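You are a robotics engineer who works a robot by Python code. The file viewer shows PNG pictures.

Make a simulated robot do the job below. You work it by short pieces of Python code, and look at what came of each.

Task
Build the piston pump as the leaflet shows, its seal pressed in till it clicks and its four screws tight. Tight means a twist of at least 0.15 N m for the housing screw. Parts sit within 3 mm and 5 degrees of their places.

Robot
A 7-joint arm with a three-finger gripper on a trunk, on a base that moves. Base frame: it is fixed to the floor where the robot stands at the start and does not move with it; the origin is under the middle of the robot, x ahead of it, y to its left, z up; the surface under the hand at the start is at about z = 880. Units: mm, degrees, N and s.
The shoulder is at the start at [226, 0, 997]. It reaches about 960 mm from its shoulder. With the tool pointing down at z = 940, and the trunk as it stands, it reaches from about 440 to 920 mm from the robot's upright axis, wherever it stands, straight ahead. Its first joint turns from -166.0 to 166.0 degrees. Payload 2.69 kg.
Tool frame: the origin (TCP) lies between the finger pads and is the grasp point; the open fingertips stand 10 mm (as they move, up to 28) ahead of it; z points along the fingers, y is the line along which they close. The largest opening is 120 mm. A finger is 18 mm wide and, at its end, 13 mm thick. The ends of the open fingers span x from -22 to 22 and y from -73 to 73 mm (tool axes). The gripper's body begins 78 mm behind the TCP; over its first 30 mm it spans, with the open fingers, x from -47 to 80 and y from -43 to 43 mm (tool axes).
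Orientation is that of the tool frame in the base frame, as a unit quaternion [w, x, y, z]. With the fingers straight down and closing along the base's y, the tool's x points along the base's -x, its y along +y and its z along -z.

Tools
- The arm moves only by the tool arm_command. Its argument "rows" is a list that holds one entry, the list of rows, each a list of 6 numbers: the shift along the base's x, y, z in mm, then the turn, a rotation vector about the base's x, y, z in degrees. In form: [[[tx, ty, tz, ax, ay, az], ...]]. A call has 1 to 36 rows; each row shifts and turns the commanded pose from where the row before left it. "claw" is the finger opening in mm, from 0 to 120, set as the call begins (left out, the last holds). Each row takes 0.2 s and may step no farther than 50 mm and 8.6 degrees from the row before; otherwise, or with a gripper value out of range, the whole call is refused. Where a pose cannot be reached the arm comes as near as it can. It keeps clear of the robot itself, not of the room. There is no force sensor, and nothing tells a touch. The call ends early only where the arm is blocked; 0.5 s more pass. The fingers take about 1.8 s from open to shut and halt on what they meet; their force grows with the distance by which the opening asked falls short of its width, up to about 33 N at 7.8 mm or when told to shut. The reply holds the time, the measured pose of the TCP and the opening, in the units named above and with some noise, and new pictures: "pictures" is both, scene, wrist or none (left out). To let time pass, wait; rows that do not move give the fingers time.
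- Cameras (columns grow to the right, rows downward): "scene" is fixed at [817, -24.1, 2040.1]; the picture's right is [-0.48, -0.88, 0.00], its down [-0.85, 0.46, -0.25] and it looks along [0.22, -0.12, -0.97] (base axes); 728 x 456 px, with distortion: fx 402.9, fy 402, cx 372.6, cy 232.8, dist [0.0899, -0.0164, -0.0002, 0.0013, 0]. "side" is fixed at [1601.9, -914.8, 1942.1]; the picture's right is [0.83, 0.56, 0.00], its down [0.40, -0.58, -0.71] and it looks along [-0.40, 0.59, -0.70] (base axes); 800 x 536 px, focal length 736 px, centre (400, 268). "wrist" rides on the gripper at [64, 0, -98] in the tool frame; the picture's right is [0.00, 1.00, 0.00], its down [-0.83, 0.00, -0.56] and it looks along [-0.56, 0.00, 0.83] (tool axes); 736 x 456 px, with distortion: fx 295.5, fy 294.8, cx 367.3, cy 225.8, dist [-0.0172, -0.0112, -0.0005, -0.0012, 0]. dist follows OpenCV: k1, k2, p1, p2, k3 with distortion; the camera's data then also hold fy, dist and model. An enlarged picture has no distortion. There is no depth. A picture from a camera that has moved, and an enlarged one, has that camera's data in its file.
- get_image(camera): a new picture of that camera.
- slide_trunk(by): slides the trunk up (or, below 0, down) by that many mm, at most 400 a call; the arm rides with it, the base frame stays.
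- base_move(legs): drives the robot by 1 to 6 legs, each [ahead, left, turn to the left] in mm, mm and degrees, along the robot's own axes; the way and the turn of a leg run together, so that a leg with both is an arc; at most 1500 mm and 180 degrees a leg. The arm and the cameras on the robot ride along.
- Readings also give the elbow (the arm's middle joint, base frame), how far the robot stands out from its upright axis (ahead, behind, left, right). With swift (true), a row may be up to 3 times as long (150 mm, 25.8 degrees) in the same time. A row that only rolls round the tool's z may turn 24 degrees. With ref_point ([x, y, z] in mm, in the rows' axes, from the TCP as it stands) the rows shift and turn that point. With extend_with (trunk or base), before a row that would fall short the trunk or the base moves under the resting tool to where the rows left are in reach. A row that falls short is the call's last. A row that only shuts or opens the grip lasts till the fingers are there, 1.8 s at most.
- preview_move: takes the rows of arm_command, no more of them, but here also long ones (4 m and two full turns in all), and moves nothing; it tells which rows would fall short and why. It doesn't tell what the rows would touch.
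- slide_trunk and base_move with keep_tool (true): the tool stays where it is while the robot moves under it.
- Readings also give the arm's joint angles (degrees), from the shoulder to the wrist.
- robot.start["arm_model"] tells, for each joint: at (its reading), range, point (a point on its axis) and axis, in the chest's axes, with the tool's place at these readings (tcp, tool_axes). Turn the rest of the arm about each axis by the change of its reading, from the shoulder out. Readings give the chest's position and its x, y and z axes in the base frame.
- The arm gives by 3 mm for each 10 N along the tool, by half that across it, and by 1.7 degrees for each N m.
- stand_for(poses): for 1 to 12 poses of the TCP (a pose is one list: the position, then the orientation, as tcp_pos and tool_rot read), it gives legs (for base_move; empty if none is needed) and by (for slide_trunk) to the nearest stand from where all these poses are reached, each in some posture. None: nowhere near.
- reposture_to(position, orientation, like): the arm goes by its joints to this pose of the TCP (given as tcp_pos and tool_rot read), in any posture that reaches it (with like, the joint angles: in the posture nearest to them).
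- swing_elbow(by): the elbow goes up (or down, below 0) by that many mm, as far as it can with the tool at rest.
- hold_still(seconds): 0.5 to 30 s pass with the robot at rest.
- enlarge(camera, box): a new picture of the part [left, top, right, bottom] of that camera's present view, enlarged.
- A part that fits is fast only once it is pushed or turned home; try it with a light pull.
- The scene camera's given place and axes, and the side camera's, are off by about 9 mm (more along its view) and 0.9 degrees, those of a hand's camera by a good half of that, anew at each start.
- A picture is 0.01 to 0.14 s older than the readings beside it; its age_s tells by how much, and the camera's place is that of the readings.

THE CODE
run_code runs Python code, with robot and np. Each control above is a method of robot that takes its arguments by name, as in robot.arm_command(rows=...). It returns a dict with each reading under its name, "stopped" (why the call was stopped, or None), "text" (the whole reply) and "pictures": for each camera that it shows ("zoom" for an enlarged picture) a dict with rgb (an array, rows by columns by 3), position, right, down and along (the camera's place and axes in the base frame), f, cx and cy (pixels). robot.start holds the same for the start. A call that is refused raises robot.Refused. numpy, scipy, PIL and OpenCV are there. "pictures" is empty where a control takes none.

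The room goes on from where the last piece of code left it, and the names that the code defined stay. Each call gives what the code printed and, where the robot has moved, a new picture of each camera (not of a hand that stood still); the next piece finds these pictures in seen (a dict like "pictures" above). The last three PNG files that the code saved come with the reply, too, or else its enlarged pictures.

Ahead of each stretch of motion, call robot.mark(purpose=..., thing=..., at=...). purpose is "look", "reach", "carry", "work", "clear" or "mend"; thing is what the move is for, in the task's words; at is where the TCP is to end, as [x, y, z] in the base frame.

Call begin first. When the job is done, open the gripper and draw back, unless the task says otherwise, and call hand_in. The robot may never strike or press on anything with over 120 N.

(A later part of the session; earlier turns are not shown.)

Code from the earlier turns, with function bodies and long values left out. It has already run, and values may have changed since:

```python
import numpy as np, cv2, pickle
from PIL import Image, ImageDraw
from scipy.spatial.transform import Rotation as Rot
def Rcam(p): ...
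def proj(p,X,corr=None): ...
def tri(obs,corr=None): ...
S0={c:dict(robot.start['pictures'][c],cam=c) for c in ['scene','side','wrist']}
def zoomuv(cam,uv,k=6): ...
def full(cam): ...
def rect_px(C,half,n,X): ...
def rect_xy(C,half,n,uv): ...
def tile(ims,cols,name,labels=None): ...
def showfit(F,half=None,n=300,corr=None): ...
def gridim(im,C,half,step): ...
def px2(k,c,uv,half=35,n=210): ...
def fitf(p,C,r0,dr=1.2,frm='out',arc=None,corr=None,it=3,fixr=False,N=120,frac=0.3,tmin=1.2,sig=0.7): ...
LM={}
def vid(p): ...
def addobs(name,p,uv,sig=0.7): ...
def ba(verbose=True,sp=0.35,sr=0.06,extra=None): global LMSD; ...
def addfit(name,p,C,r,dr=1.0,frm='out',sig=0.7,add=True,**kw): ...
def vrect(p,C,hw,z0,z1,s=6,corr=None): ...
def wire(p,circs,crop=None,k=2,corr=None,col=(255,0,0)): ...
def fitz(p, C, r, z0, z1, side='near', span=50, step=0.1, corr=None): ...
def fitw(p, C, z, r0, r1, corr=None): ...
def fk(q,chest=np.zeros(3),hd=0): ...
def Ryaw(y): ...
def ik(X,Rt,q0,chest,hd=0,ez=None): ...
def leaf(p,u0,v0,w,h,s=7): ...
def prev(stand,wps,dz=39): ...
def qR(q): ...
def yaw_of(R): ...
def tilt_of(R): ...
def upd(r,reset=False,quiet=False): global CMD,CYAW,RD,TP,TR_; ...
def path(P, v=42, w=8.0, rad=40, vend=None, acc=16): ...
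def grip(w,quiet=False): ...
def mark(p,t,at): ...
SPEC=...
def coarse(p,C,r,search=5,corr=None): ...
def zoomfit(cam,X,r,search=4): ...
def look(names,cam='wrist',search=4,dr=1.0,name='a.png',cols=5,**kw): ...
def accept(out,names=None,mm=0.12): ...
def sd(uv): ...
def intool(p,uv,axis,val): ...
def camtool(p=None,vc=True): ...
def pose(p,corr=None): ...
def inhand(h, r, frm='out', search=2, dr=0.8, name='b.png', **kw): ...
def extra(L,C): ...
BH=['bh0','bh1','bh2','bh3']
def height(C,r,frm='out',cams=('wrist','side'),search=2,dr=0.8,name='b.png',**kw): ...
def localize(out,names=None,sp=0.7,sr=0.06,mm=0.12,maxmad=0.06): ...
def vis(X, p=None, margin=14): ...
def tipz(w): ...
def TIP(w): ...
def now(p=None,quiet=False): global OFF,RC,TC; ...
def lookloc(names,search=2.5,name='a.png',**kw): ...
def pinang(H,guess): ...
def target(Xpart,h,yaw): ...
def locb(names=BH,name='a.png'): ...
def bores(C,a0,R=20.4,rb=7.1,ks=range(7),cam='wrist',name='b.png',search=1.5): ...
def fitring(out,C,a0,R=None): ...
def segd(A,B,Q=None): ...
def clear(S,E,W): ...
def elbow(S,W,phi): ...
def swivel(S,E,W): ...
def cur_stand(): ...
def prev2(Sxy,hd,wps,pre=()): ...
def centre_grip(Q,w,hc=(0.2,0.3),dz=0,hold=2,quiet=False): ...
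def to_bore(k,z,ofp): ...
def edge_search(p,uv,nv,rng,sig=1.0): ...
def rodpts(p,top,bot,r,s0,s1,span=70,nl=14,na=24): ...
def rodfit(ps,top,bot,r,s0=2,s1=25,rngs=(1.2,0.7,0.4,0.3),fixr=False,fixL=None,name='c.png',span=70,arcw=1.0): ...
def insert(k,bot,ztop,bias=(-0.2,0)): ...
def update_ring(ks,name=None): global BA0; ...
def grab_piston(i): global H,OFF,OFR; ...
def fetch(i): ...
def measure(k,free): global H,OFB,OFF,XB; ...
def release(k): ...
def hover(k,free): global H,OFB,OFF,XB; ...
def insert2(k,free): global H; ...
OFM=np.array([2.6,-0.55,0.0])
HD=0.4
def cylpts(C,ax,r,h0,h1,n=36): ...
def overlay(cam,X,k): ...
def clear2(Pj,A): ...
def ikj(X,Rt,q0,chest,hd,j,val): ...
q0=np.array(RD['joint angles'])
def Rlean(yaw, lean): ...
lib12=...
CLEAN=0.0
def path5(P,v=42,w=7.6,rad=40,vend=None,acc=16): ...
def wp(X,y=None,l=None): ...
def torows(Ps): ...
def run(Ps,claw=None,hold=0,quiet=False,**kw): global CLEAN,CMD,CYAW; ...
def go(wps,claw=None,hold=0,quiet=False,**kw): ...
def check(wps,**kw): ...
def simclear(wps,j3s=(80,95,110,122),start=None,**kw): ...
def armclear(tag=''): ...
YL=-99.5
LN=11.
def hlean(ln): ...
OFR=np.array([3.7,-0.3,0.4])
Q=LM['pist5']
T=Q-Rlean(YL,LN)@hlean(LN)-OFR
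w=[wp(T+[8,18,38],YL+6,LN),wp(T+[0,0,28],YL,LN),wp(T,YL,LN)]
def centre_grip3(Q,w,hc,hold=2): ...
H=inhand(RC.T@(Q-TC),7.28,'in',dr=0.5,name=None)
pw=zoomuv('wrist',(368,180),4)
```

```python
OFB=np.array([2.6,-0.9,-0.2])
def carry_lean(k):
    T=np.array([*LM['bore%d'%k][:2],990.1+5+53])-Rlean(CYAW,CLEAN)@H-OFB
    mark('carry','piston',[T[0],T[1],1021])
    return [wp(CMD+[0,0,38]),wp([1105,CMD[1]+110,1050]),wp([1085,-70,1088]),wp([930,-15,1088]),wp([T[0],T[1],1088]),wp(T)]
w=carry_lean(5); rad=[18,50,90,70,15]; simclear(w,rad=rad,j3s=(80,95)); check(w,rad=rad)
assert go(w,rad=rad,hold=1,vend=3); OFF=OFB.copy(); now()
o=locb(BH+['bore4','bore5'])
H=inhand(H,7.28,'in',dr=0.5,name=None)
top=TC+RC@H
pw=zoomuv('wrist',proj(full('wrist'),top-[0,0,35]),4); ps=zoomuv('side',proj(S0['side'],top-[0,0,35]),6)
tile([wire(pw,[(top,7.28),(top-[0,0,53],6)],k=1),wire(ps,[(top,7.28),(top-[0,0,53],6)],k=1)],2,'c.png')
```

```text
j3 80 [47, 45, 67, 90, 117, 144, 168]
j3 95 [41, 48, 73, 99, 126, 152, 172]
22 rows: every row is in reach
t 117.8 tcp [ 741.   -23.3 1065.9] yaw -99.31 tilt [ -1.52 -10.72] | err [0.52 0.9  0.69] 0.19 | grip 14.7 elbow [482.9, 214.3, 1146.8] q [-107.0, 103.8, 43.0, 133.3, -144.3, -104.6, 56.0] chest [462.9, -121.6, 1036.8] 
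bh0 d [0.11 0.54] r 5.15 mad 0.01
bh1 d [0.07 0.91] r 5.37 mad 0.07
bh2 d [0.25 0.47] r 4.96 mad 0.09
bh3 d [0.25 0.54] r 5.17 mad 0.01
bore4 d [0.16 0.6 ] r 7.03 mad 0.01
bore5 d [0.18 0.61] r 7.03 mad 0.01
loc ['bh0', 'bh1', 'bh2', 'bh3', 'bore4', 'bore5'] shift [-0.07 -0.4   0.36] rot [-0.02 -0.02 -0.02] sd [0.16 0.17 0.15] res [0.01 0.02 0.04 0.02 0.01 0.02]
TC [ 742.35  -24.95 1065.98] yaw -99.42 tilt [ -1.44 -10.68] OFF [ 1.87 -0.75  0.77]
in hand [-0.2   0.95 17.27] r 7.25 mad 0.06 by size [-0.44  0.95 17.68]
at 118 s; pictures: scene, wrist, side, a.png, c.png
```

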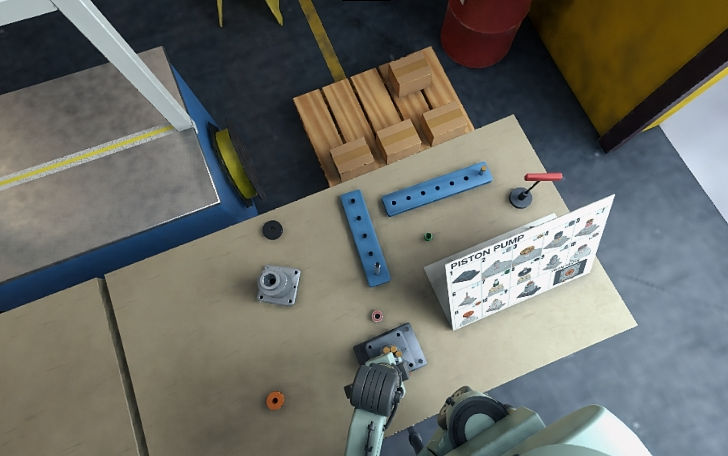

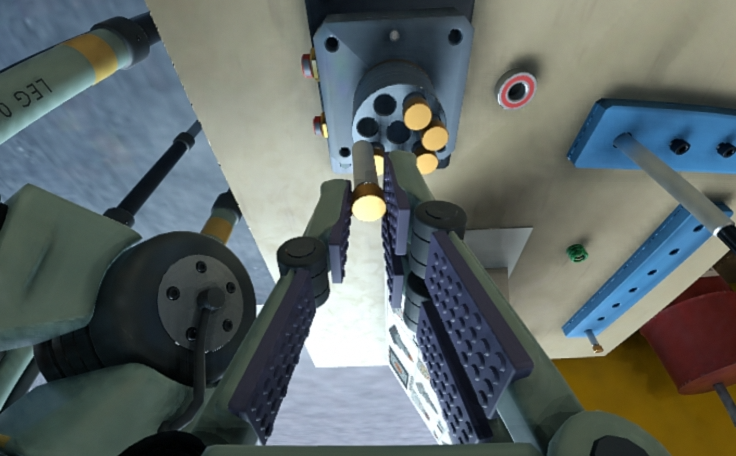

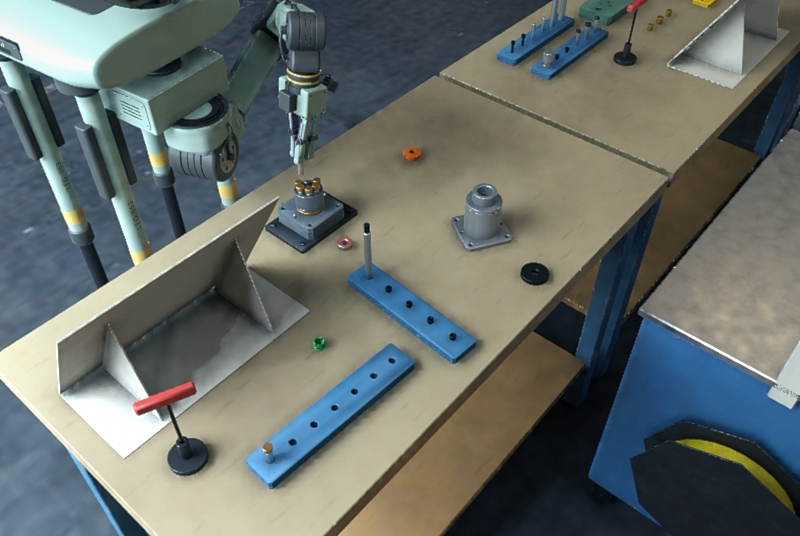

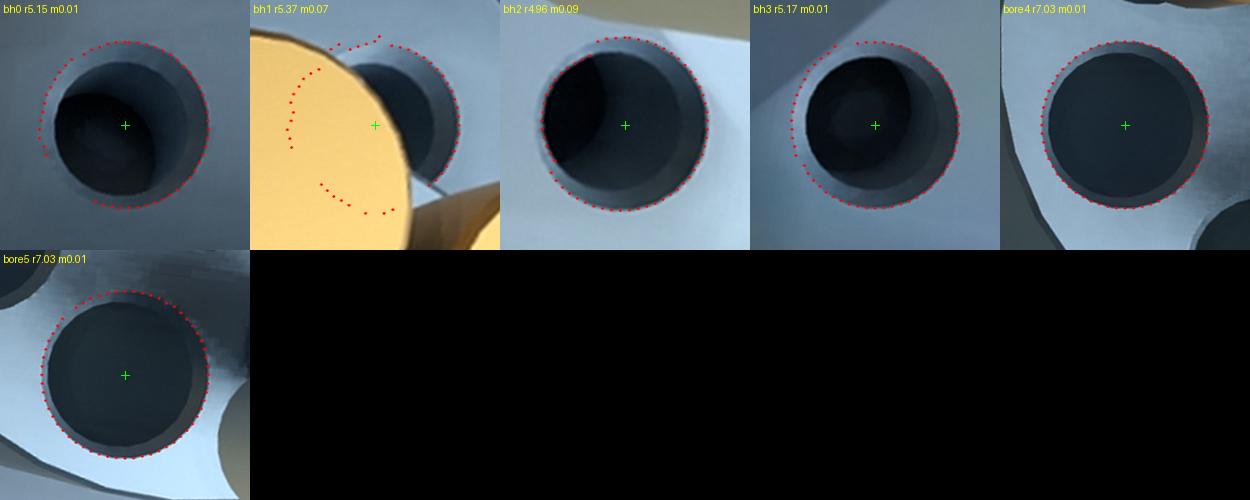

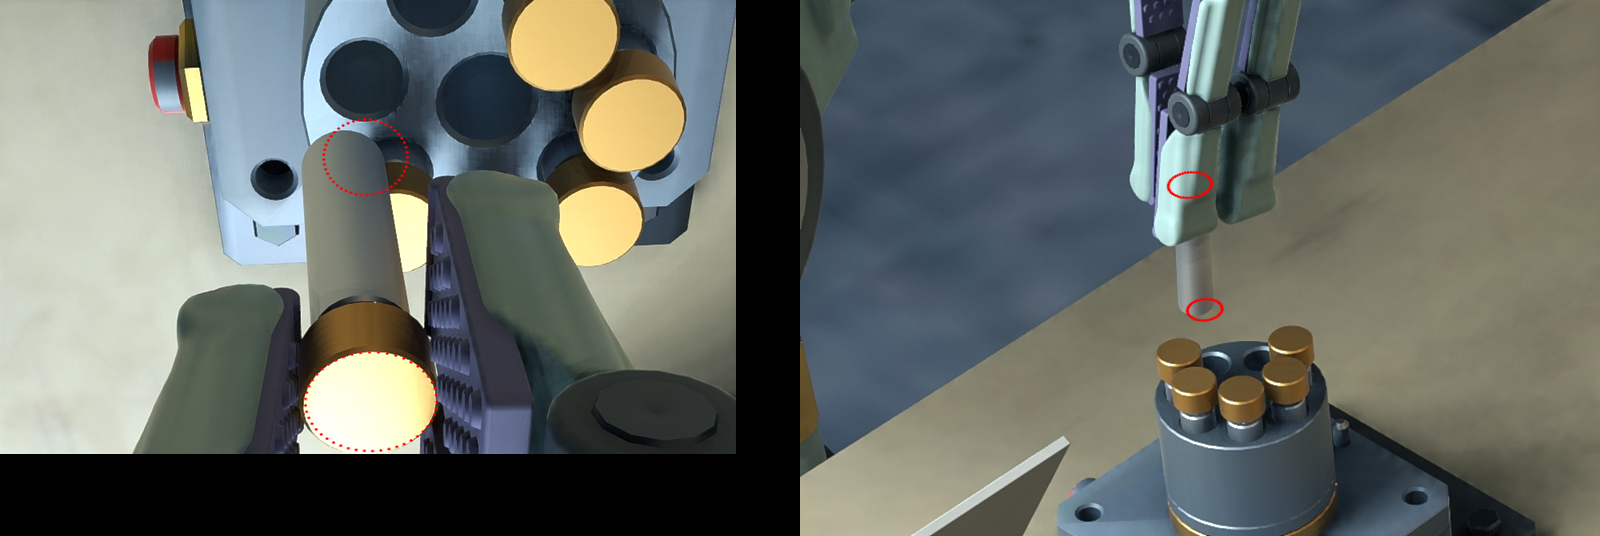

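```python
b0,e=tri([(pw,(343,167)),(ps,(396,305))]); print(b0,e,top)
x=rodfit([pw,ps],top,b0,6.0,s1=22,rngs=(1.2,0.7,0.4,0.3),fixr=True,fixL=52.9,name='c.png'); XB=x[:3]
ax=(XB-top)/np.linalg.norm(XB-top); print('axis',ax,np.degrees(np.arccos(-ax[2])),'in tool',RC.T@ax)
```

```text
[739.39 -28.93 996.87] [0.08691628407896704, 0.0869162840789649] [ 742.82  -28.51 1049.06]
rod end [739.43 -29.07 997.24] r 6.00 L 51.94 in tool [ 8.46 -2.6  68.36] mad 0.049
axis [-0.07 -0.01 -1.  ] 3.788725532062224 in tool [ 0.17 -0.07  0.98]
at 118 s; pictures: c.png
```

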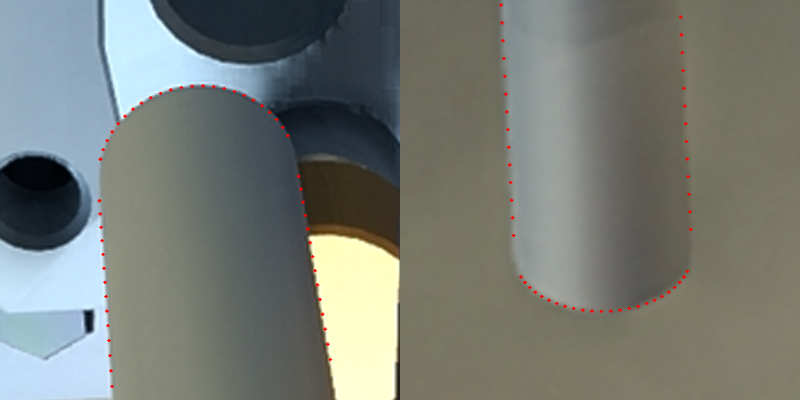

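```python
lib13=r'''
CSIDE=0.0; DD=np.diag([-1.,1,-1])
def Rof(y,l=0,s=0): return Rot.from_euler('ZYX',[y,-l,-s],degrees=True).as_matrix()@DD
def angles(R,near):
    y,l,s=Rot.from_matrix(R@DD).as_euler('ZYX',degrees=True); return y+360*round((near-y)/360),-l,-s
def path5(P,v=42,w=7.6,rad=40,vend=None,acc=16):
    P=np.array(P,float); S=np.array([1,1,1,v/w,v/w,v/w]); Q=P*S
    keep=[0]+[i for i in range(1,len(Q)) if np.linalg.norm(Q[i]-Q[i-1])>1e-6]; Q=Q[keep]
    if len(Q)<2: return P[-1:]
    rads=rad if np.ndim(rad) else [rad]*len(P); pts=[Q[0]]
    for i in range(1,len(Q)-1):
        a,b=Q[i-1]-Q[i],Q[i+1]-Q[i]; la,lb=np.linalg.norm(a),np.linalg.norm(b); rr=rads[keep[i]-1]
        A=Q[i]+a/la*min(rr,la*(0.5 if i>1 else 0.7)); B=Q[i]+b/lb*min(rr,lb*(0.5 if i<len(Q)-2 else 0.7))
        for t in np.linspace(0,1,12): pts.append((1-t)**2*A+2*t*(1-t)*Q[i]+t*t*B)
    pts.append(Q[-1]); pts=np.array(pts); d=np.diff(pts,axis=0)
    ds=np.maximum(np.linalg.norm(d[:,:3],axis=1),np.linalg.norm(d[:,3:],axis=1))+1e-9; s=np.r_[0,np.cumsum(ds)]
    g=np.linspace(0,s[-1],400); v0=min(v,6); v1=min(v,6 if vend is None else vend)
    vv=np.minimum(v,np.minimum(np.sqrt(v0**2+2*acc*g),np.sqrt(v1**2+2*acc*0.6*(s[-1]-g))))
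    T=np.r_[0,np.cumsum(np.diff(g)/(0.5*(vv[1:]+vv[:-1])))]; n=max(1,int(np.ceil(T[-1])))
    si=np.interp(np.arange(1,n+1)/n*T[-1],T,g)
    return np.stack([np.interp(si,s,pts[:,k]) for k in range(6)],-1)/S
def wp(X,y=None,l=None,s=None): return [float(X[0]),float(X[1]),float(X[2]),float(CYAW if y is None else y),float(CLEAN if l is None else l),float(CSIDE if s is None else s)]
def torows(Ps):
    A=np.vstack([wp(CMD),Ps]); rows=[]
    for a,b in zip(A[:-1],A[1:]):
        w=np.degrees(Rot.from_matrix(Rof(*b[3:])@Rof(*a[3:]).T).as_rotvec())
        rows.append([float(x) for x in (*(b[:3]-a[:3]),*w)])
    return rows
def run(Ps,claw=None,hold=0,quiet=False,**kw):
    global CMD,CYAW,CLEAN,CSIDE
    Ps=np.array(list(Ps)+[Ps[-1]]*hold,float)
    while len(Ps):
        part,Ps=Ps[:36],Ps[36:]
        if claw is not None: kw['claw']=float(claw)
        r=robot.arm_command(rows=[torows(part)],pictures='none',**kw)
        CMD=part[-1,:3].copy(); CYAW,CLEAN,CSIDE=map(float,part[-1,3:])
        upd(r,quiet=quiet)
        if r['stopped'] or 'short' in r['text']: print(r['text']); return False
    return True
def upright(top,bot,goal,off=None):
    # way-point that turns the held rod upright and puts its lower end at goal
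    ax=(bot-top)/np.linalg.norm(bot-top); w=np.cross(ax,[0,0,-1.]); dR=Rot.from_rotvec(w/max(np.linalg.norm(w),1e-9)*np.arcsin(np.linalg.norm(w))).as_matrix()
    T=np.array(goal)-dR@(bot-TC)-(OFF if off is None else off); print('turn by',np.degrees(w))
    return wp(T,*angles(dR@Rof(CYAW,CLEAN,CSIDE),CYAW))
'''
open('lib13.py','w').write(lib13); exec(lib13)
print(np.abs(Rof(-99.5,11)-Rlean(-99.5,11)).max())
def fix_top(top,bot,L=52.9):
    o_,_=pose(pw); d=(o_-top)/np.linalg.norm(o_-top)
    for i in range(5): top=top+d*(L-np.linalg.norm(top-bot))/d[2]
    return top
top=fix_top(top,XB); H=RC.T@(top-TC); HB=RC.T@(XB-TC); print(H,HB)
w=upright(top,XB,[*LM['bore5'][:2],994.5]); print(w)
go([w],v=8,w=2.5,hold=1)
def measure_lean(k,names):
    global H,HB,XB,top,pw,ps
    now(); o=locb(names,name=None)
    H=inhand(H,7.28,'in',dr=0.5,name=None); top=TC+RC@H; b0=TC+RC@HB
    pw=zoomuv('wrist',proj(full('wrist'),top-[0,0,35]),4); ps=zoomuv('side',proj(S0['side'],top-[0,0,35]),6)
    XB=rodfit([pw,ps],top,b0,6.0,s1=22,rngs=(1.2,0.7,0.4,0.3),fixr=True,name='c.png')[:3]
    top=fix_top(top,XB); H=RC.T@(top-TC); HB=RC.T@(XB-TC)
    print('off bore',XB-LM['bore%d'%k],'top-bottom',top-XB)
measure_lean(5,['bh0','bh3','bore4','bore5'])
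```

```text
1.1102230246251565e-16
[ 0.44  0.93 16.19] [ 8.46 -2.6  68.36]
turn by [ 1.49 -3.79  0.  ]
[739.408480815623, -25.454423968225573, 1062.5962031309666, -100.11133068697258, 8.886190369989988, -3.538762650718816]
t 118.6 tcp [ 740.6  -25.  1063.7] yaw -100.05 tilt [ 2.05 -9.17] | err [1.19 0.45 1.1 ] 0.06 | grip 14.7 elbow [475.8, 214.2, 1141.1] q [-107.9, 102.7, 40.5, 135.5, -142.7, -103.5, 55.7] chest [462.9, -121.6, 1036.9] 
bh0 d [-0.38  0.98] r 5.15 mad 0.01
bh3 d [-0.26  1.11] r 5.16 mad 0.01
bore4 d [-0.31  1.09] r 7.03 mad 0.01
bore5 d [-0.31  1.15] r 7.03 mad 0.01
loc ['bh0', 'bh3', 'bore4', 'bore5'] shift [ 0.25 -0.91  0.3 ] rot [-0.02  0.03 -0.03] sd [0.19 0.18 0.24] res [0.04 0.04 0.01 0.02]
TC [ 741.5   -26.62 1064.  ] yaw -100.02 tilt [ 2.08 -9.19] OFF [ 2.09 -1.17  1.4 ]
in hand [ 0.19  0.81 16.22] r 7.27 mad 0.01 by size [ 0.1   0.81 16.37]
rod end [742.89 -29.02 994.98] r 6.00 L 53.04 in tool [ 8.4  -2.58 68.51] mad 0.056
off bore [-0.02 -0.49 22.88] top-bottom [ 0.02 -0.27 52.9 ]
at 119 s; pictures: scene, wrist, side, c.png
```

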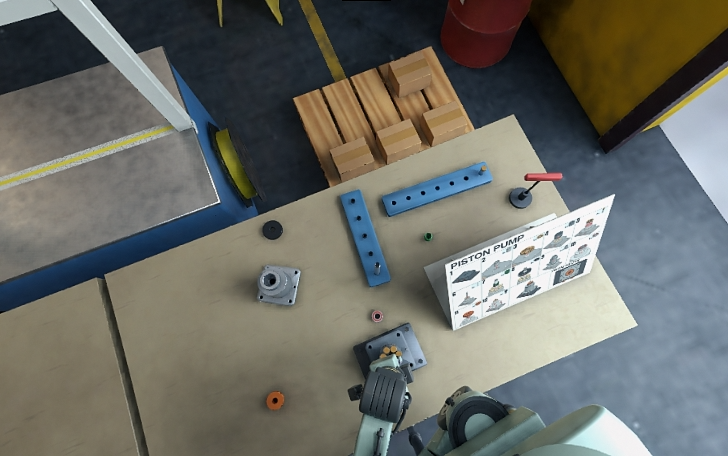

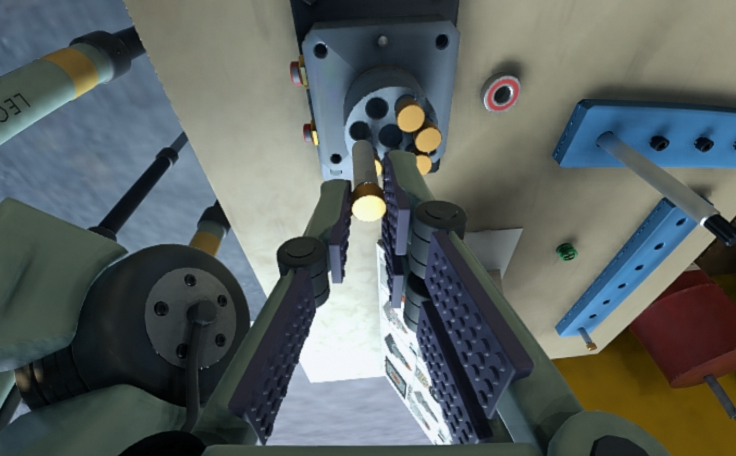

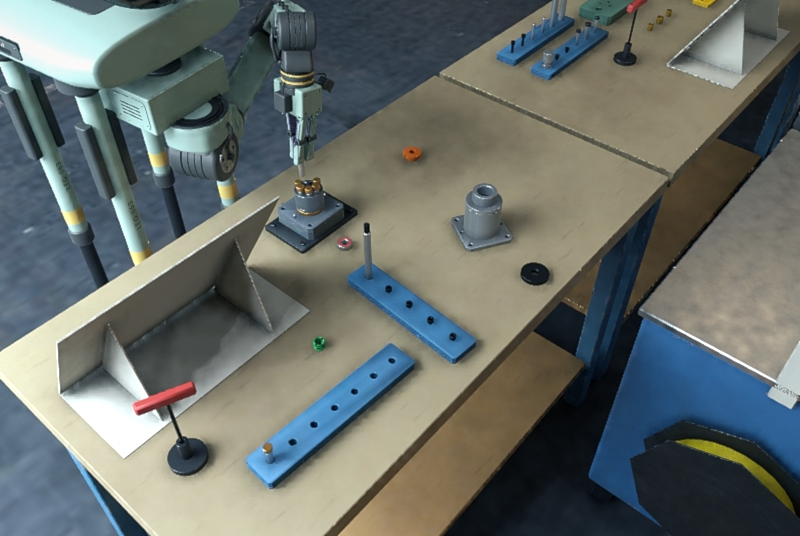

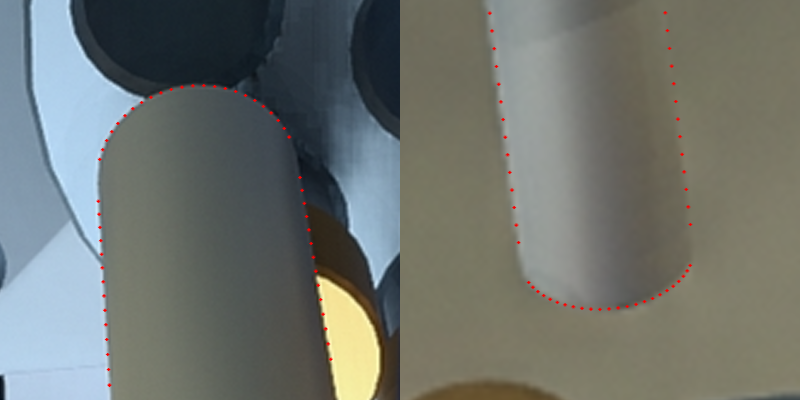

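```python
def release_z(filled):
    pts=[(x_,y_,27.2) for x_ in np.arange(-22,22.1,2) for y_ in np.arange(7,28.1,1.5)]+[(x_,-y_,27.2) for x_ in np.arange(-9,9.1,2) for y_ in np.arange(7,28.1,1.5)]
    W=np.array(pts)@RC.T; z=0
    for k in filled:
        m=np.linalg.norm(TC[:2]+W[:,:2]-LM['bore%d'%k][:2],axis=1)<10
        if m.any(): z=max(z,991.5-W[m,2].min())
    return z
def insert3(k,filled,names):
    global H
    e=LM['bore%d'%k][:2]-XB[:2]-0.4*(OFM-OFF)[:2]; dz=972.1-4.5-XB[2]-0.4*(OFM-OFF)[2]; zr=release_z(filled); print('release at',zr)
    mark('carry','piston',[CMD[0]+e[0],CMD[1]+e[1],zr])
    go([wp([CMD[0]+e[0],CMD[1]+e[1],CMD[2]-4]),wp([CMD[0]+e[0],CMD[1]+e[1],CMD[2]+dz])],v=6,vend=2,acc=5,rad=2,quiet=True); now()
    o=locb(names,name=None)
    H2=inhand(H,7.28,'in',dr=0.5,name=None); top=TC+RC@H2; d=top-LM['bore%d'%k]; print('top-bore',d)
    p1=zoomuv('wrist',proj(full('wrist'),top-[0,0,35]),4); p2=zoomuv('side',proj(S0['side'],LM['bore%d'%k]+[0,0,20]),6); tile([p1['rgb'],p2['rgb']],2,'a.png')
    if np.linalg.norm(H2-H)>0.7 or d[2]>51 or np.hypot(d[0],d[1])>1.5: print('NOT IN'); return False
    go([wp([CMD[0]-0.4*d[0],CMD[1]-0.4*d[1],CMD[2]+zr-TC[2]])],v=6,quiet=True)
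    mark('clear','piston',CMD+[0,0,30])
    grip(30,quiet=True); now(); o=locb(names,name=None)
    X=height(np.array([*LM['bore%d'%k][:2],990.1]),7.28,'in',search=2,dr=0.5); print('piston over bore',X-LM['bore%d'%k])
    return abs(X[2]-990.1)<1
OFM=np.array([2.3,-0.9,0.5])
print(insert3(5,[0,1,2,3,6],['bh0','bh3']))
```

```text
release at 1020.476525428099
bh0 d [0.34 0.4 ] r 5.16 mad 0.01
bh3 d [0.33 0.57] r 5.17 mad 0.01
loc ['bh0', 'bh3'] shift [-0.29 -0.47 -0.05] rot [-0.01  0.02 -0.05] sd [0.22 0.22 0.24] res [0.05 0.05]
TC [ 741.26  -26.22 1036.96] yaw -100.02 tilt [ 2.06 -9.32] OFF [ 1.92 -1.15  1.39]
in hand [ 0.07  0.82 16.38] r 7.27 mad 0.02 by size [-0.03  0.82 16.54]
top-bore [-0.25 -0.42 48.75]
bh0 d [-0.19  0.69] r 5.17 mad 0.01
bh3 d [-0.22  0.81] r 5.17 mad 0.01
loc ['bh0', 'bh3'] shift [ 0.2  -0.73 -0.08] rot [-0.01  0.02 -0.02] sd [0.21 0.2  0.22] res [0.03 0.04]
TC [ 741.68  -25.86 1020.2 ] yaw -99.98 tilt [ 2.02 -9.18] OFF [ 2.24 -0.96  1.11]
centre [742.41 -28.41 990.64] miss [0.69 0.69] r [np.float64(7.3), np.float64(7.12)] mad [0.01, 0.19]
piston over bore [-0.5   0.12 18.54]
True
at 122 s; pictures: scene, wrist, side, a.png, b.png
```

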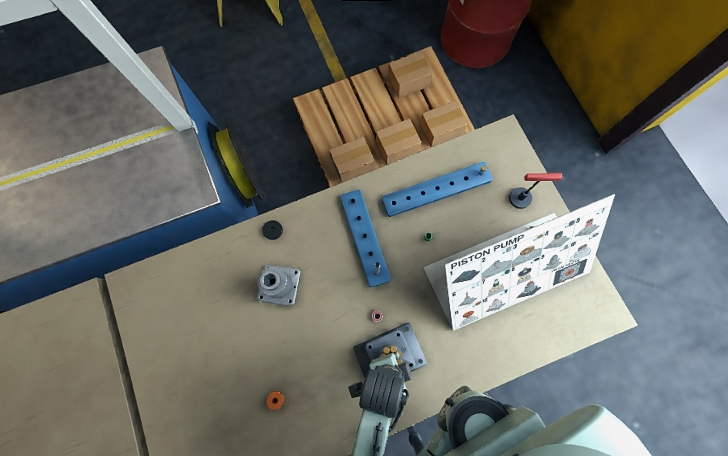

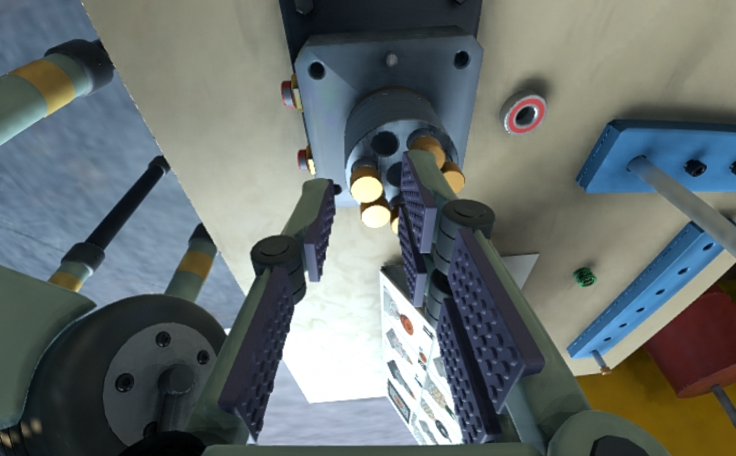

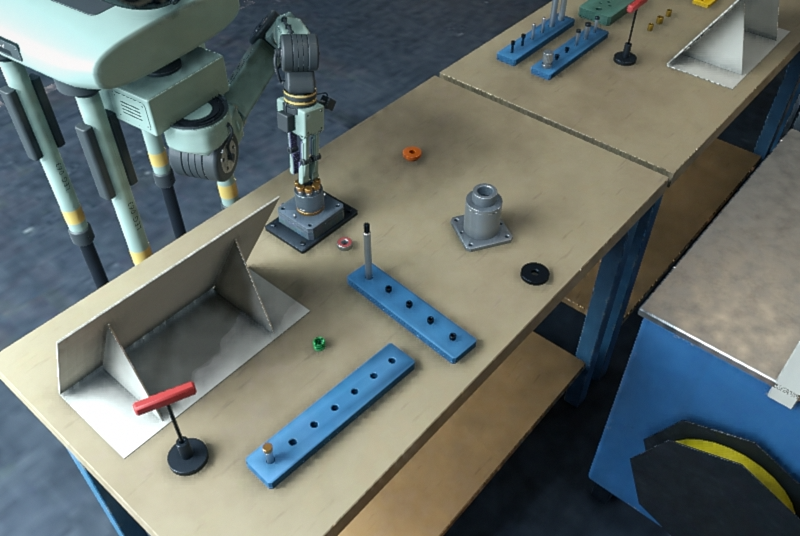

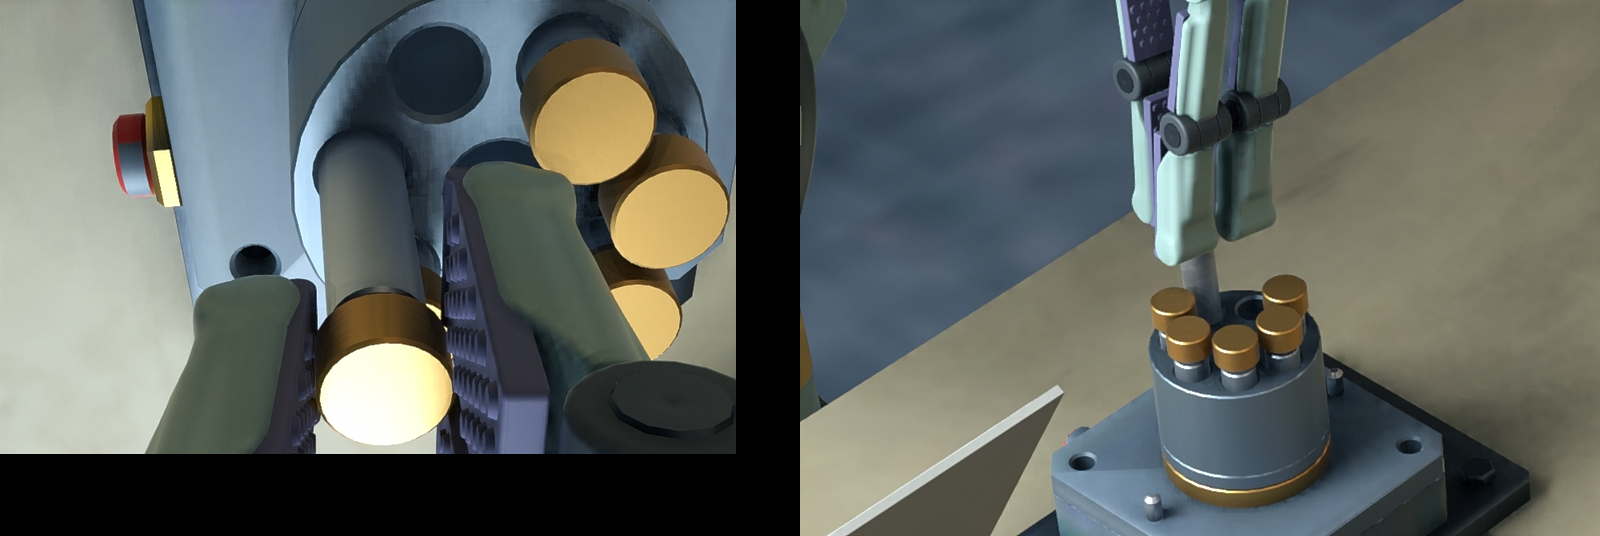

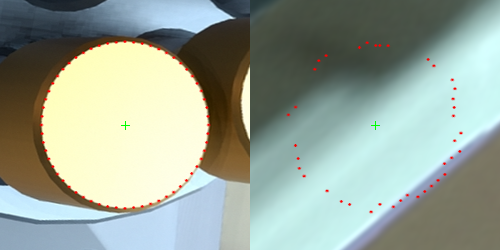

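```python
def simclear(wps,j3s=(80,95),start=None,ymax=-250,**kw):
    Ps=path5([start or wp(CMD)]+list(wps),**kw); ch=np.array(RD['chest position'])
    for j3 in j3s:
        q=q0.copy(); cs=[]
        for Pk in Ps:
            if Pk[1]>ymax: continue
            q,er=ikj(Pk[:3],Rof(*Pk[3:]),q,ch,HD,2,j3); _,_,Pq,Aq=fk(q,ch,HD); cs.append(int(clear2(Pq,Aq).min()))
        print('j3',j3,cs)
LN=21.; HL=np.array([6.5-4.5*np.sin(np.radians(LN)),0.15,16.2])
OFR=np.array([3.9,-1.0,1.0]); Q=LM['pist6']; T=Q-Rof(YL,LN)@HL-OFR
w=[wp([CMD[0],CMD[1],1055]),wp([930,-15,1060],YL,12,0),wp([1090,-70,1045],YL,16,0),wp(T+[8,50,42],YL,LN,0),wp(T+[0,0,26],YL,LN,0),wp(T,YL,LN,0)]
rad=[22,70,90,30,15]; simclear(w,rad=rad); check(w,rad=rad)
```

```text
j3 80 [162, 145, 128, 106, 82, 60, 45, 46, 50]
j3 95 [162, 145, 129, 108, 83, 58, 39, 35, 36]
23 rows: every row is in reach
at 122 s; pictures: scene, wrist, side
```

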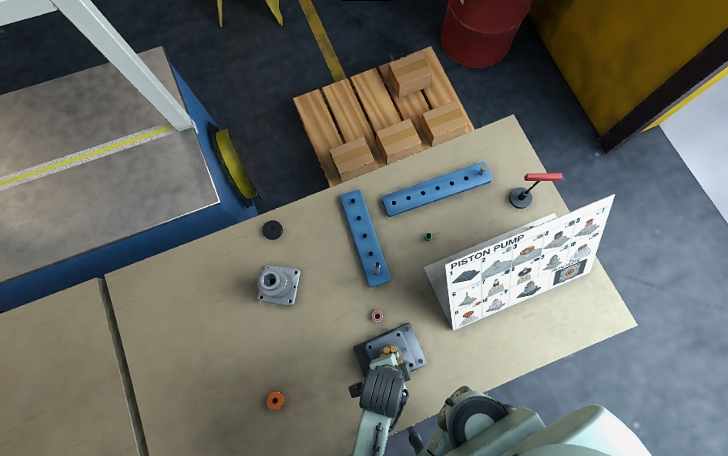

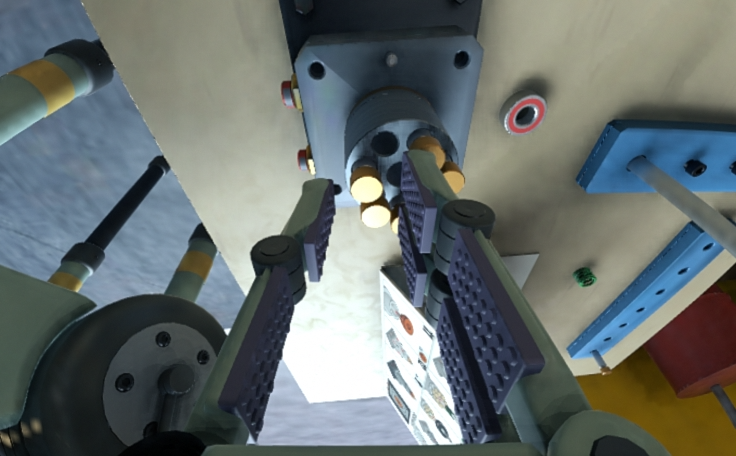

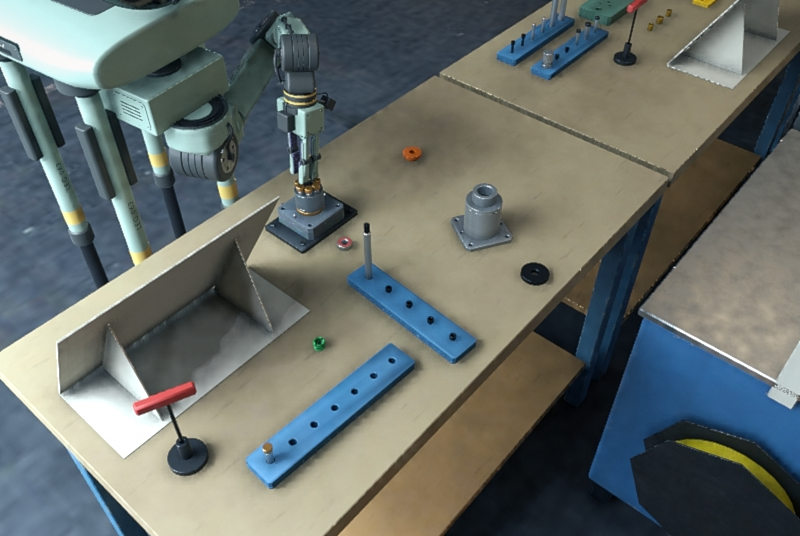

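```python
X=height(np.array([*LM['pist5'][:2],898.2]),7.0,cams=('scene','side'),name='b.png'); print(X-LM['pist5'])
LM['hole5']=X.copy(); 
mark('reach','piston',T)
assert go(w,rad=rad,claw=30,hold=1); armclear(); OFF=OFR.copy(); now()
SPEC['hole5']=(7.0,'out')
o=lookloc(['pist6','hole5'],search=3,dr=0.6); print('piston in tool',RC.T@(Q-TC),'wanted',HL)
```

```text
centre [1093.99 -487.05  900.17] miss [0.02 0.02] r [np.float64(6.91), np.float64(7.02)] mad [0.12, 0.07]
[ -0.31  -0.32 -40.  ]
t 126.7 tcp [1084.2 -529.8  957.1] yaw -99.57 tilt [ -3.36 -20.11] | err [1.21 0.07 1.05] -0.07 | grip 29.9 elbow [915.1, -145.4, 1125.0] q [-1.9, 104.0, 88.4, 65.8, -114.2, -79.9, 35.5] chest [462.3, -121.3, 1037.9] 
 q [-1.9, 104.0, 88.4, 65.8, -114.2, -79.9, 35.5] elbow [ 913. -142. 1126.] clear [ 50.  51.  40.  74. 183.]
pist6 d [-0.88  0.27] r 7.29 mad 0.01
hole5 d [-0.75  0.42] r 7.01 mad 0.10
loc ['pist6'] shift [ 0.85 -0.19  0.06] rot [-0.    0.01  0.  ] sd [0.16 0.17 0.7 ] res [0.02]
TC [1086.82 -530.78  957.17] yaw -99.58 tilt [ -3.27 -20.13] OFF [ 3.83 -0.9   1.12]
piston in tool [ 4.81  0.2  16.36] wanted [ 4.89  0.15 16.2 ]
at 127 s; pictures: scene, wrist, side, b.png, a.png
```

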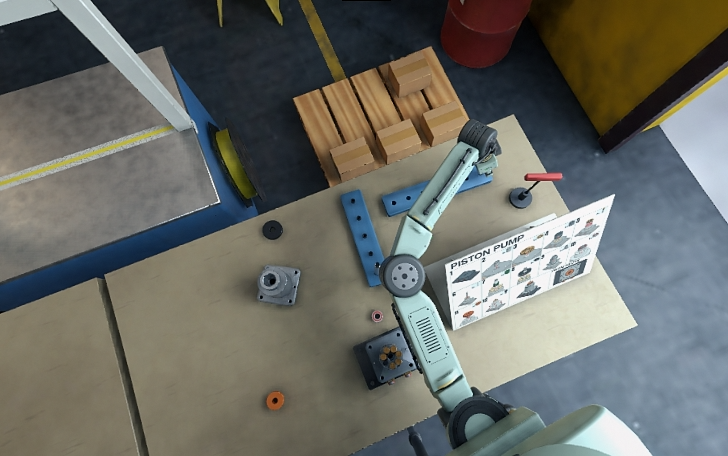

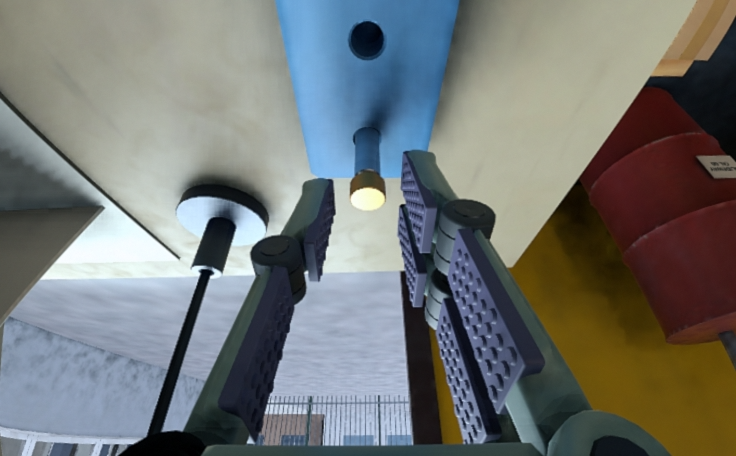

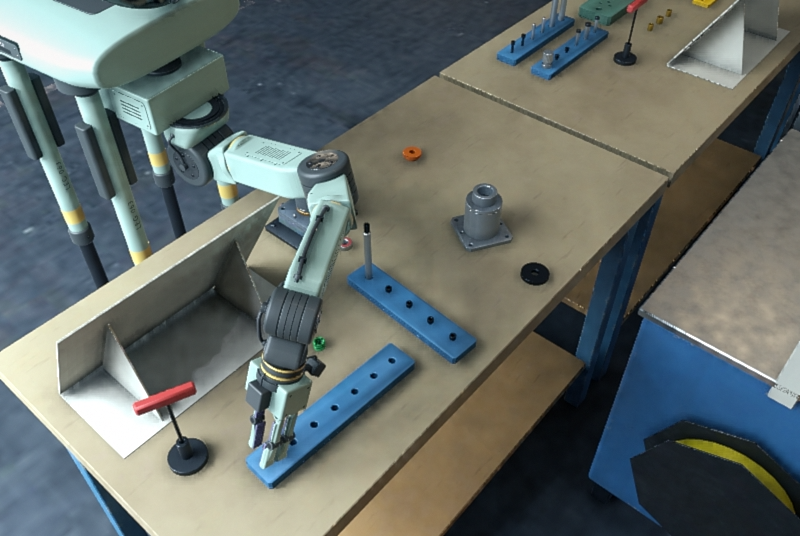

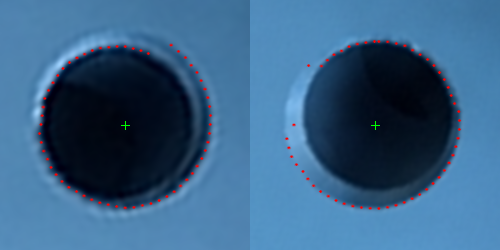

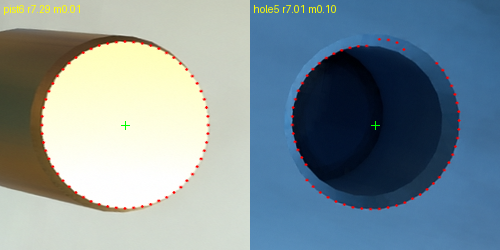

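```python
grip(10.5); now()
H=inhand(RC.T@(Q-TC),7.28,'in',dr=0.5,name=None); HB=H+RC.T@[0,0,-52.9]
pw=zoomuv('wrist',(368,180),4); Image.fromarray(pw['rgb']).save('b.png')
assert 14.5<RD['grip_width']<17
OFB=np.array([2.0,-0.9,0.8])
w=carry_lean(4); rad=[18,50,90,70,15]; simclear(w,rad=rad); check(w,rad=rad)
```

```text
t 127.8 tcp [1084.3 -529.3  957.2] yaw -99.57 tilt [ -3.36 -20.11] | err [1.31 0.57 1.15] -0.07 | grip 15.7 elbow [915.1, -145.4, 1125.0] q [-2.0, 104.0, 88.4, 65.8, -114.2, -80.0, 35.5] chest [462.3, -121.2, 1037.9] 
in hand [ 4.01  0.04 16.69] r 7.29 mad 0.01 by size [ 4.13  0.04 16.48]
j3 80 [45, 41, 60, 82, 108, 135, 161, 172]
j3 95 [35, 40, 64, 89, 115, 142, 165, 174]
23 rows: every row is in reach
at 128 s; pictures: scene, wrist, side, b.png
```

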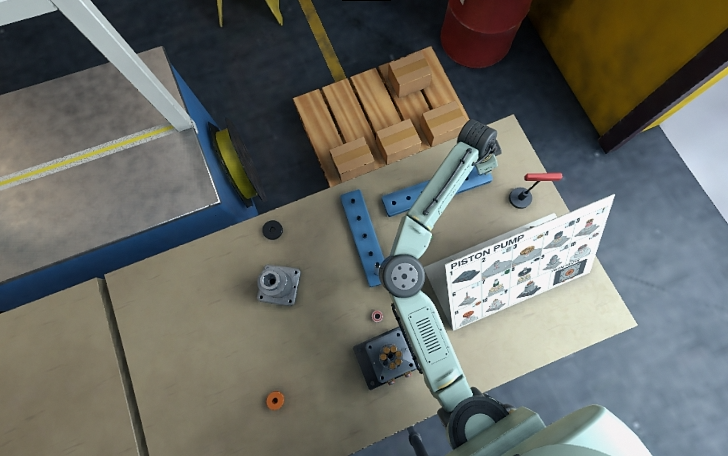

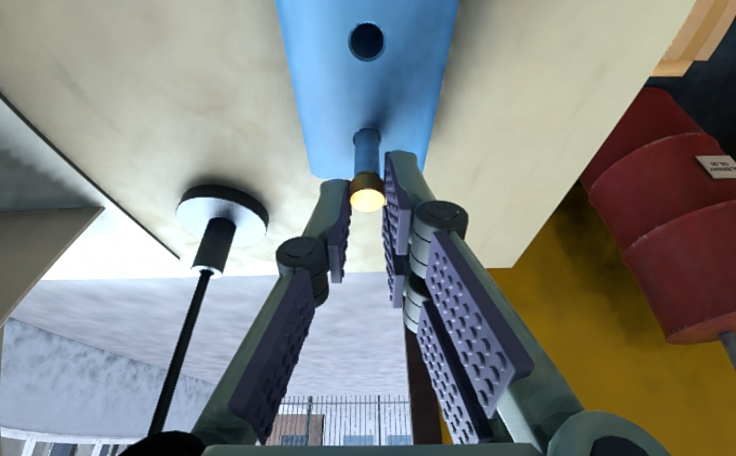

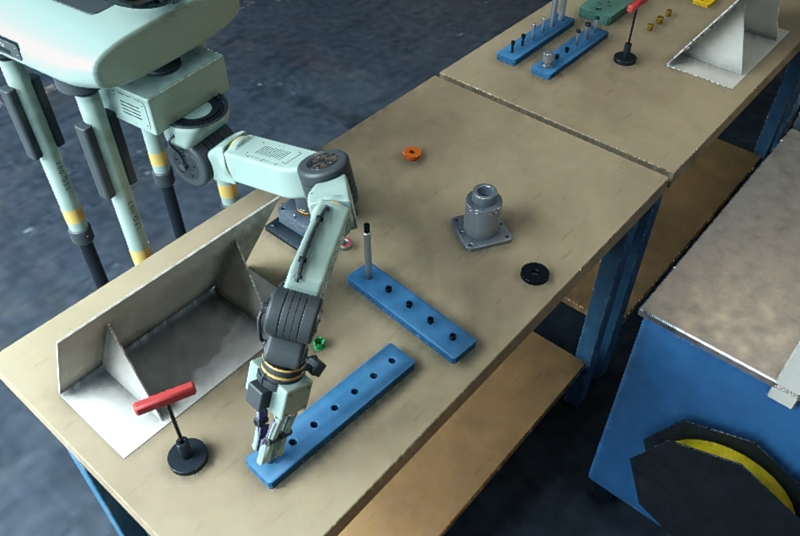

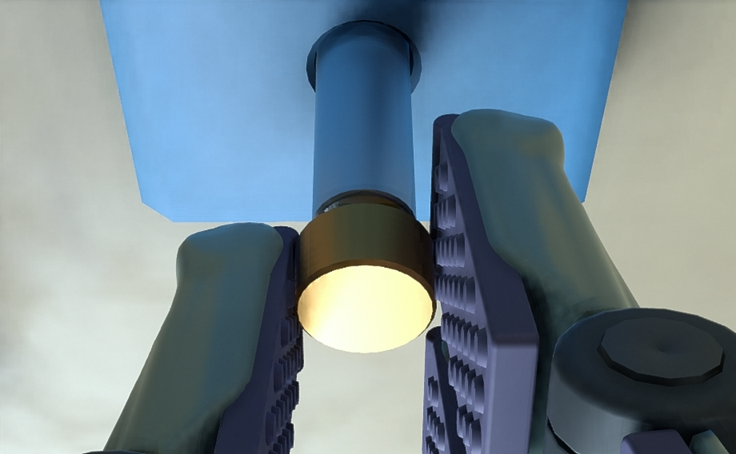

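```python
assert go(w,rad=rad,hold=1,vend=3); OFF=OFB.copy(); now()
o=locb(['bh0','bh3','bore4'],name=None)
H=inhand(H,7.28,'in',dr=0.5,name=None); top=TC+RC@H
pw=zoomuv('wrist',proj(full('wrist'),top-[0,0,35]),4); ps=zoomuv('side',proj(S0['side'],top-[0,0,35]),6)
tile([wire(pw,[(top,7.28),(top-[0,0,53],6)],k=1),wire(ps,[(top,7.28),(top-[0,0,53],6)],k=1)],2,'b.png')
XB=rodfit([pw,ps],top,top-[0,0,52.9],6.0,s1=22,rngs=(2,1.2,0.7,0.4,0.3),fixr=True,name='c.png')[:3]
top=fix_top(top,XB); H=RC.T@(top-TC); HB=RC.T@(XB-TC); print('off bore',XB-LM['bore4'],'top-bottom',top-XB)
```

```text
t 133.0 tcp [ 755.   -12.6 1064.8] yaw -99.57 tilt [ -3.36 -20.11] | err [1.44 0.58 0.48] -0.07 | grip 15.7 elbow [505.9, 230.7, 1095.4] q [-102.5, 95.4, 46.1, 128.9, -144.5, -107.5, 54.5] chest [462.3, -121.3, 1037.5] 
bh0 d [0.19 1.56] r 5.15 mad 0.01
bh3 d [0.27 1.72] r 5.17 mad 0.01
bore4 d [0.18 1.66] r 7.03 mad 0.01
loc ['bh0', 'bh3', 'bore4'] shift [-0.17 -1.45  0.12] rot [-0.04  0.02 -0.04] sd [0.2  0.2  0.25] res [0.04 0.05 0.01]
TC [ 755.25  -14.98 1065.3 ] yaw -99.58 tilt [ -3.31 -20.19] OFF [ 1.69 -1.79  0.98]
in hand [ 3.97  0.04 16.71] r 7.31 mad 0.01 by size [ 4.22  0.04 16.26]
rod end [754.87 -17.2  995.45] r 6.00 L 52.83 in tool [22.84 -0.12 66.06] mad 0.039
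off bore [-0.36 -0.89 23.35] top-bottom [ 0.09  0.06 52.9 ]
at 133 s; pictures: scene, wrist, side, b.png, c.png
```

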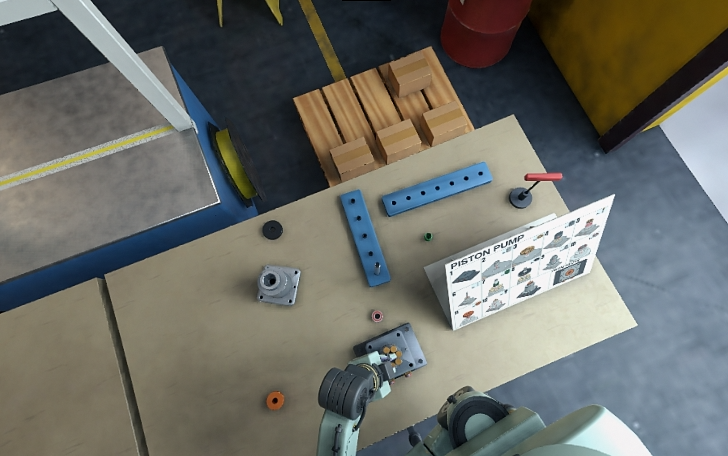

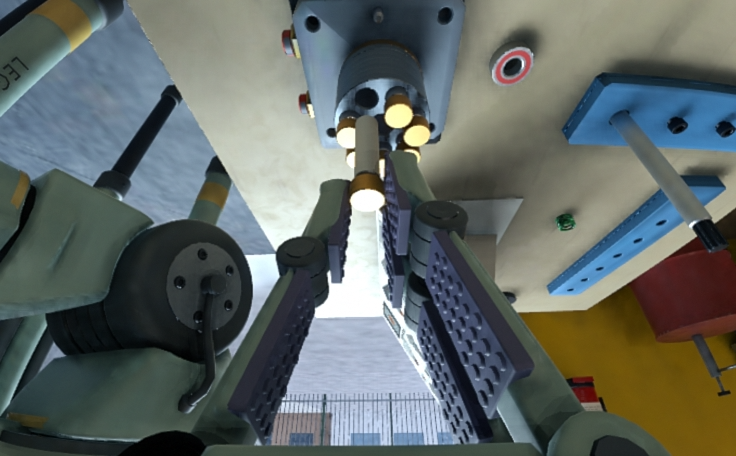

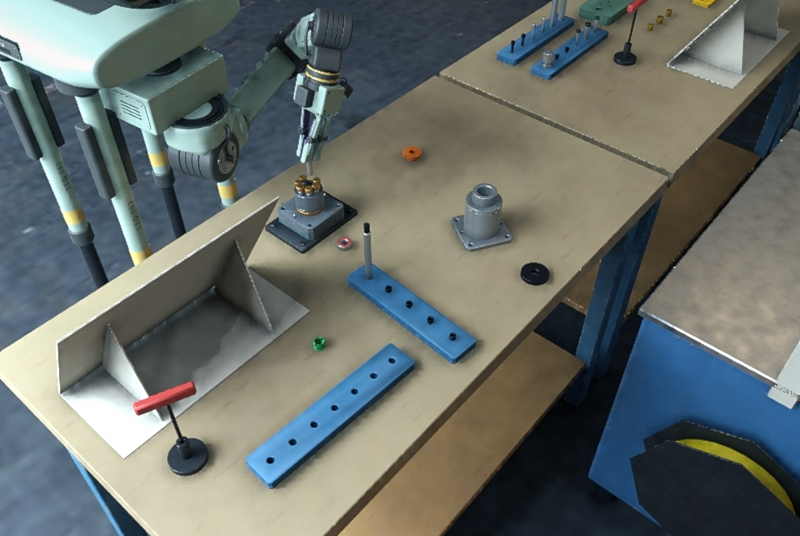

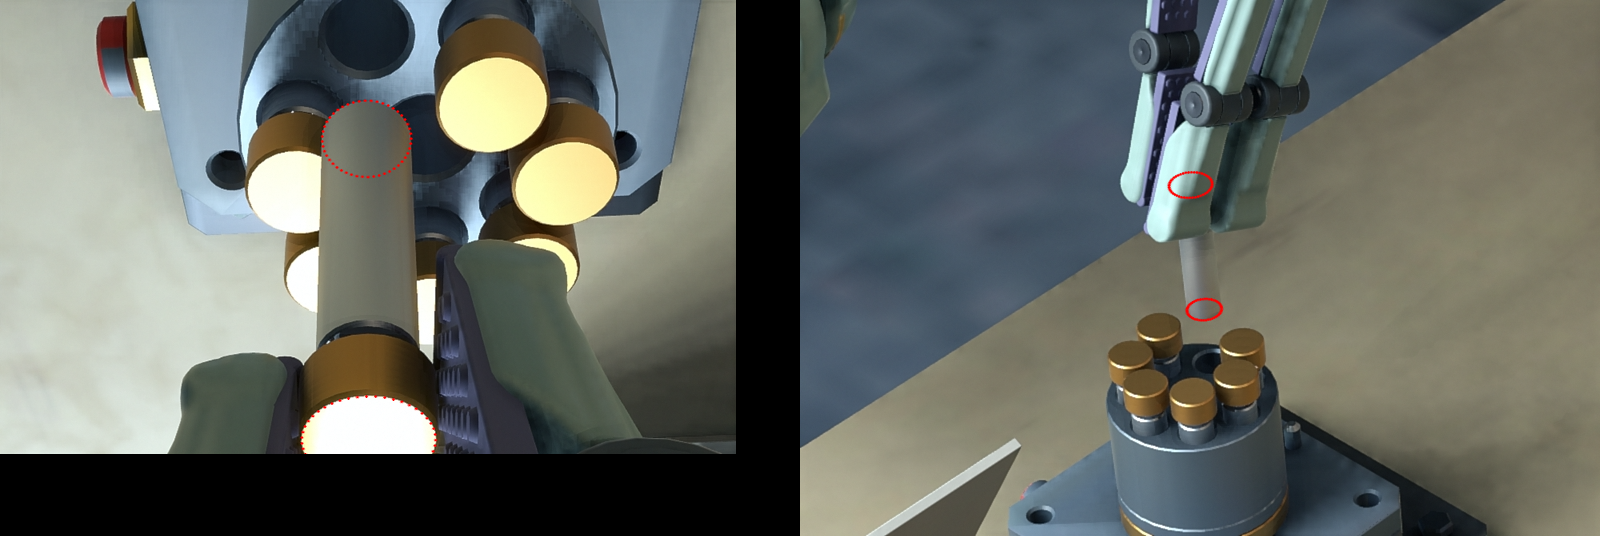

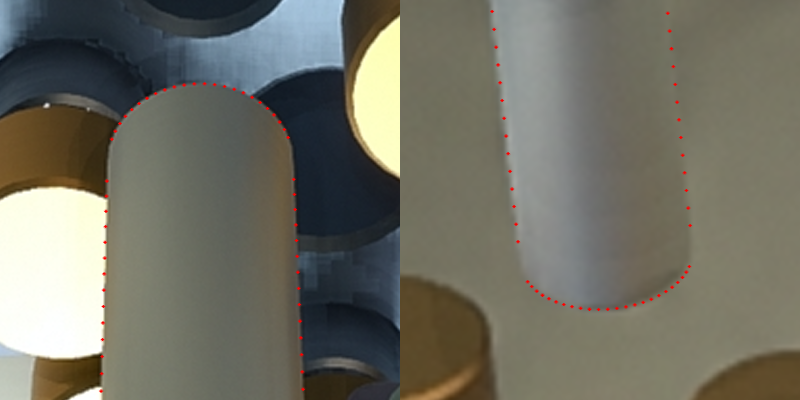

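```python
OFM=np.array([2.0,-1.1,1.0])
print(insert3(4,[0,1,2,3,5,6],['bh0','bh3']))
```

```text
release at 1024.0248967647926
bh0 d [-0.88  0.09] r 5.16 mad 0.01
bh3 d [-1.1  0.1] r 5.18 mad 0.01
loc ['bh0', 'bh3'] shift [ 0.9  -0.26 -0.42] rot [0.   0.01 0.02] sd [0.22 0.21 0.22] res [0.01 0.02]
TC [ 756.86  -13.98 1037.24] yaw -99.46 tilt [ -3.56 -20.2 ] OFF [ 3.06 -1.42  0.78]
in hand [ 3.95  0.12 16.64] r 7.35 mad 0.06 by size [ 4.51  0.12 15.62]
top-bore [ 1.32  0.07 48.19]
bh0 d [0.21 0.68] r 5.14 mad 0.01
bh3 d [0.38 0.75] r 5.15 mad 0.01
loc ['bh0', 'bh3'] shift [-0.26 -0.53  0.31] rot [-0.01  0.01 -0.02] sd [0.2  0.2  0.21] res [0.02 0.03]
TC [ 755.97  -13.88 1024.38] yaw -99.54 tilt [ -3.27 -20.23] OFF [ 2.7  -1.28  1.13]
centre [754.11 -18.09 989.4 ] miss [1.34 1.34] r [np.float64(7.3), np.float64(7.4)] mad [0.01, 0.22]
piston over bore [-1.12 -1.78 17.3 ]
True
at 136 s; pictures: scene, wrist, side, a.png, b.png
```

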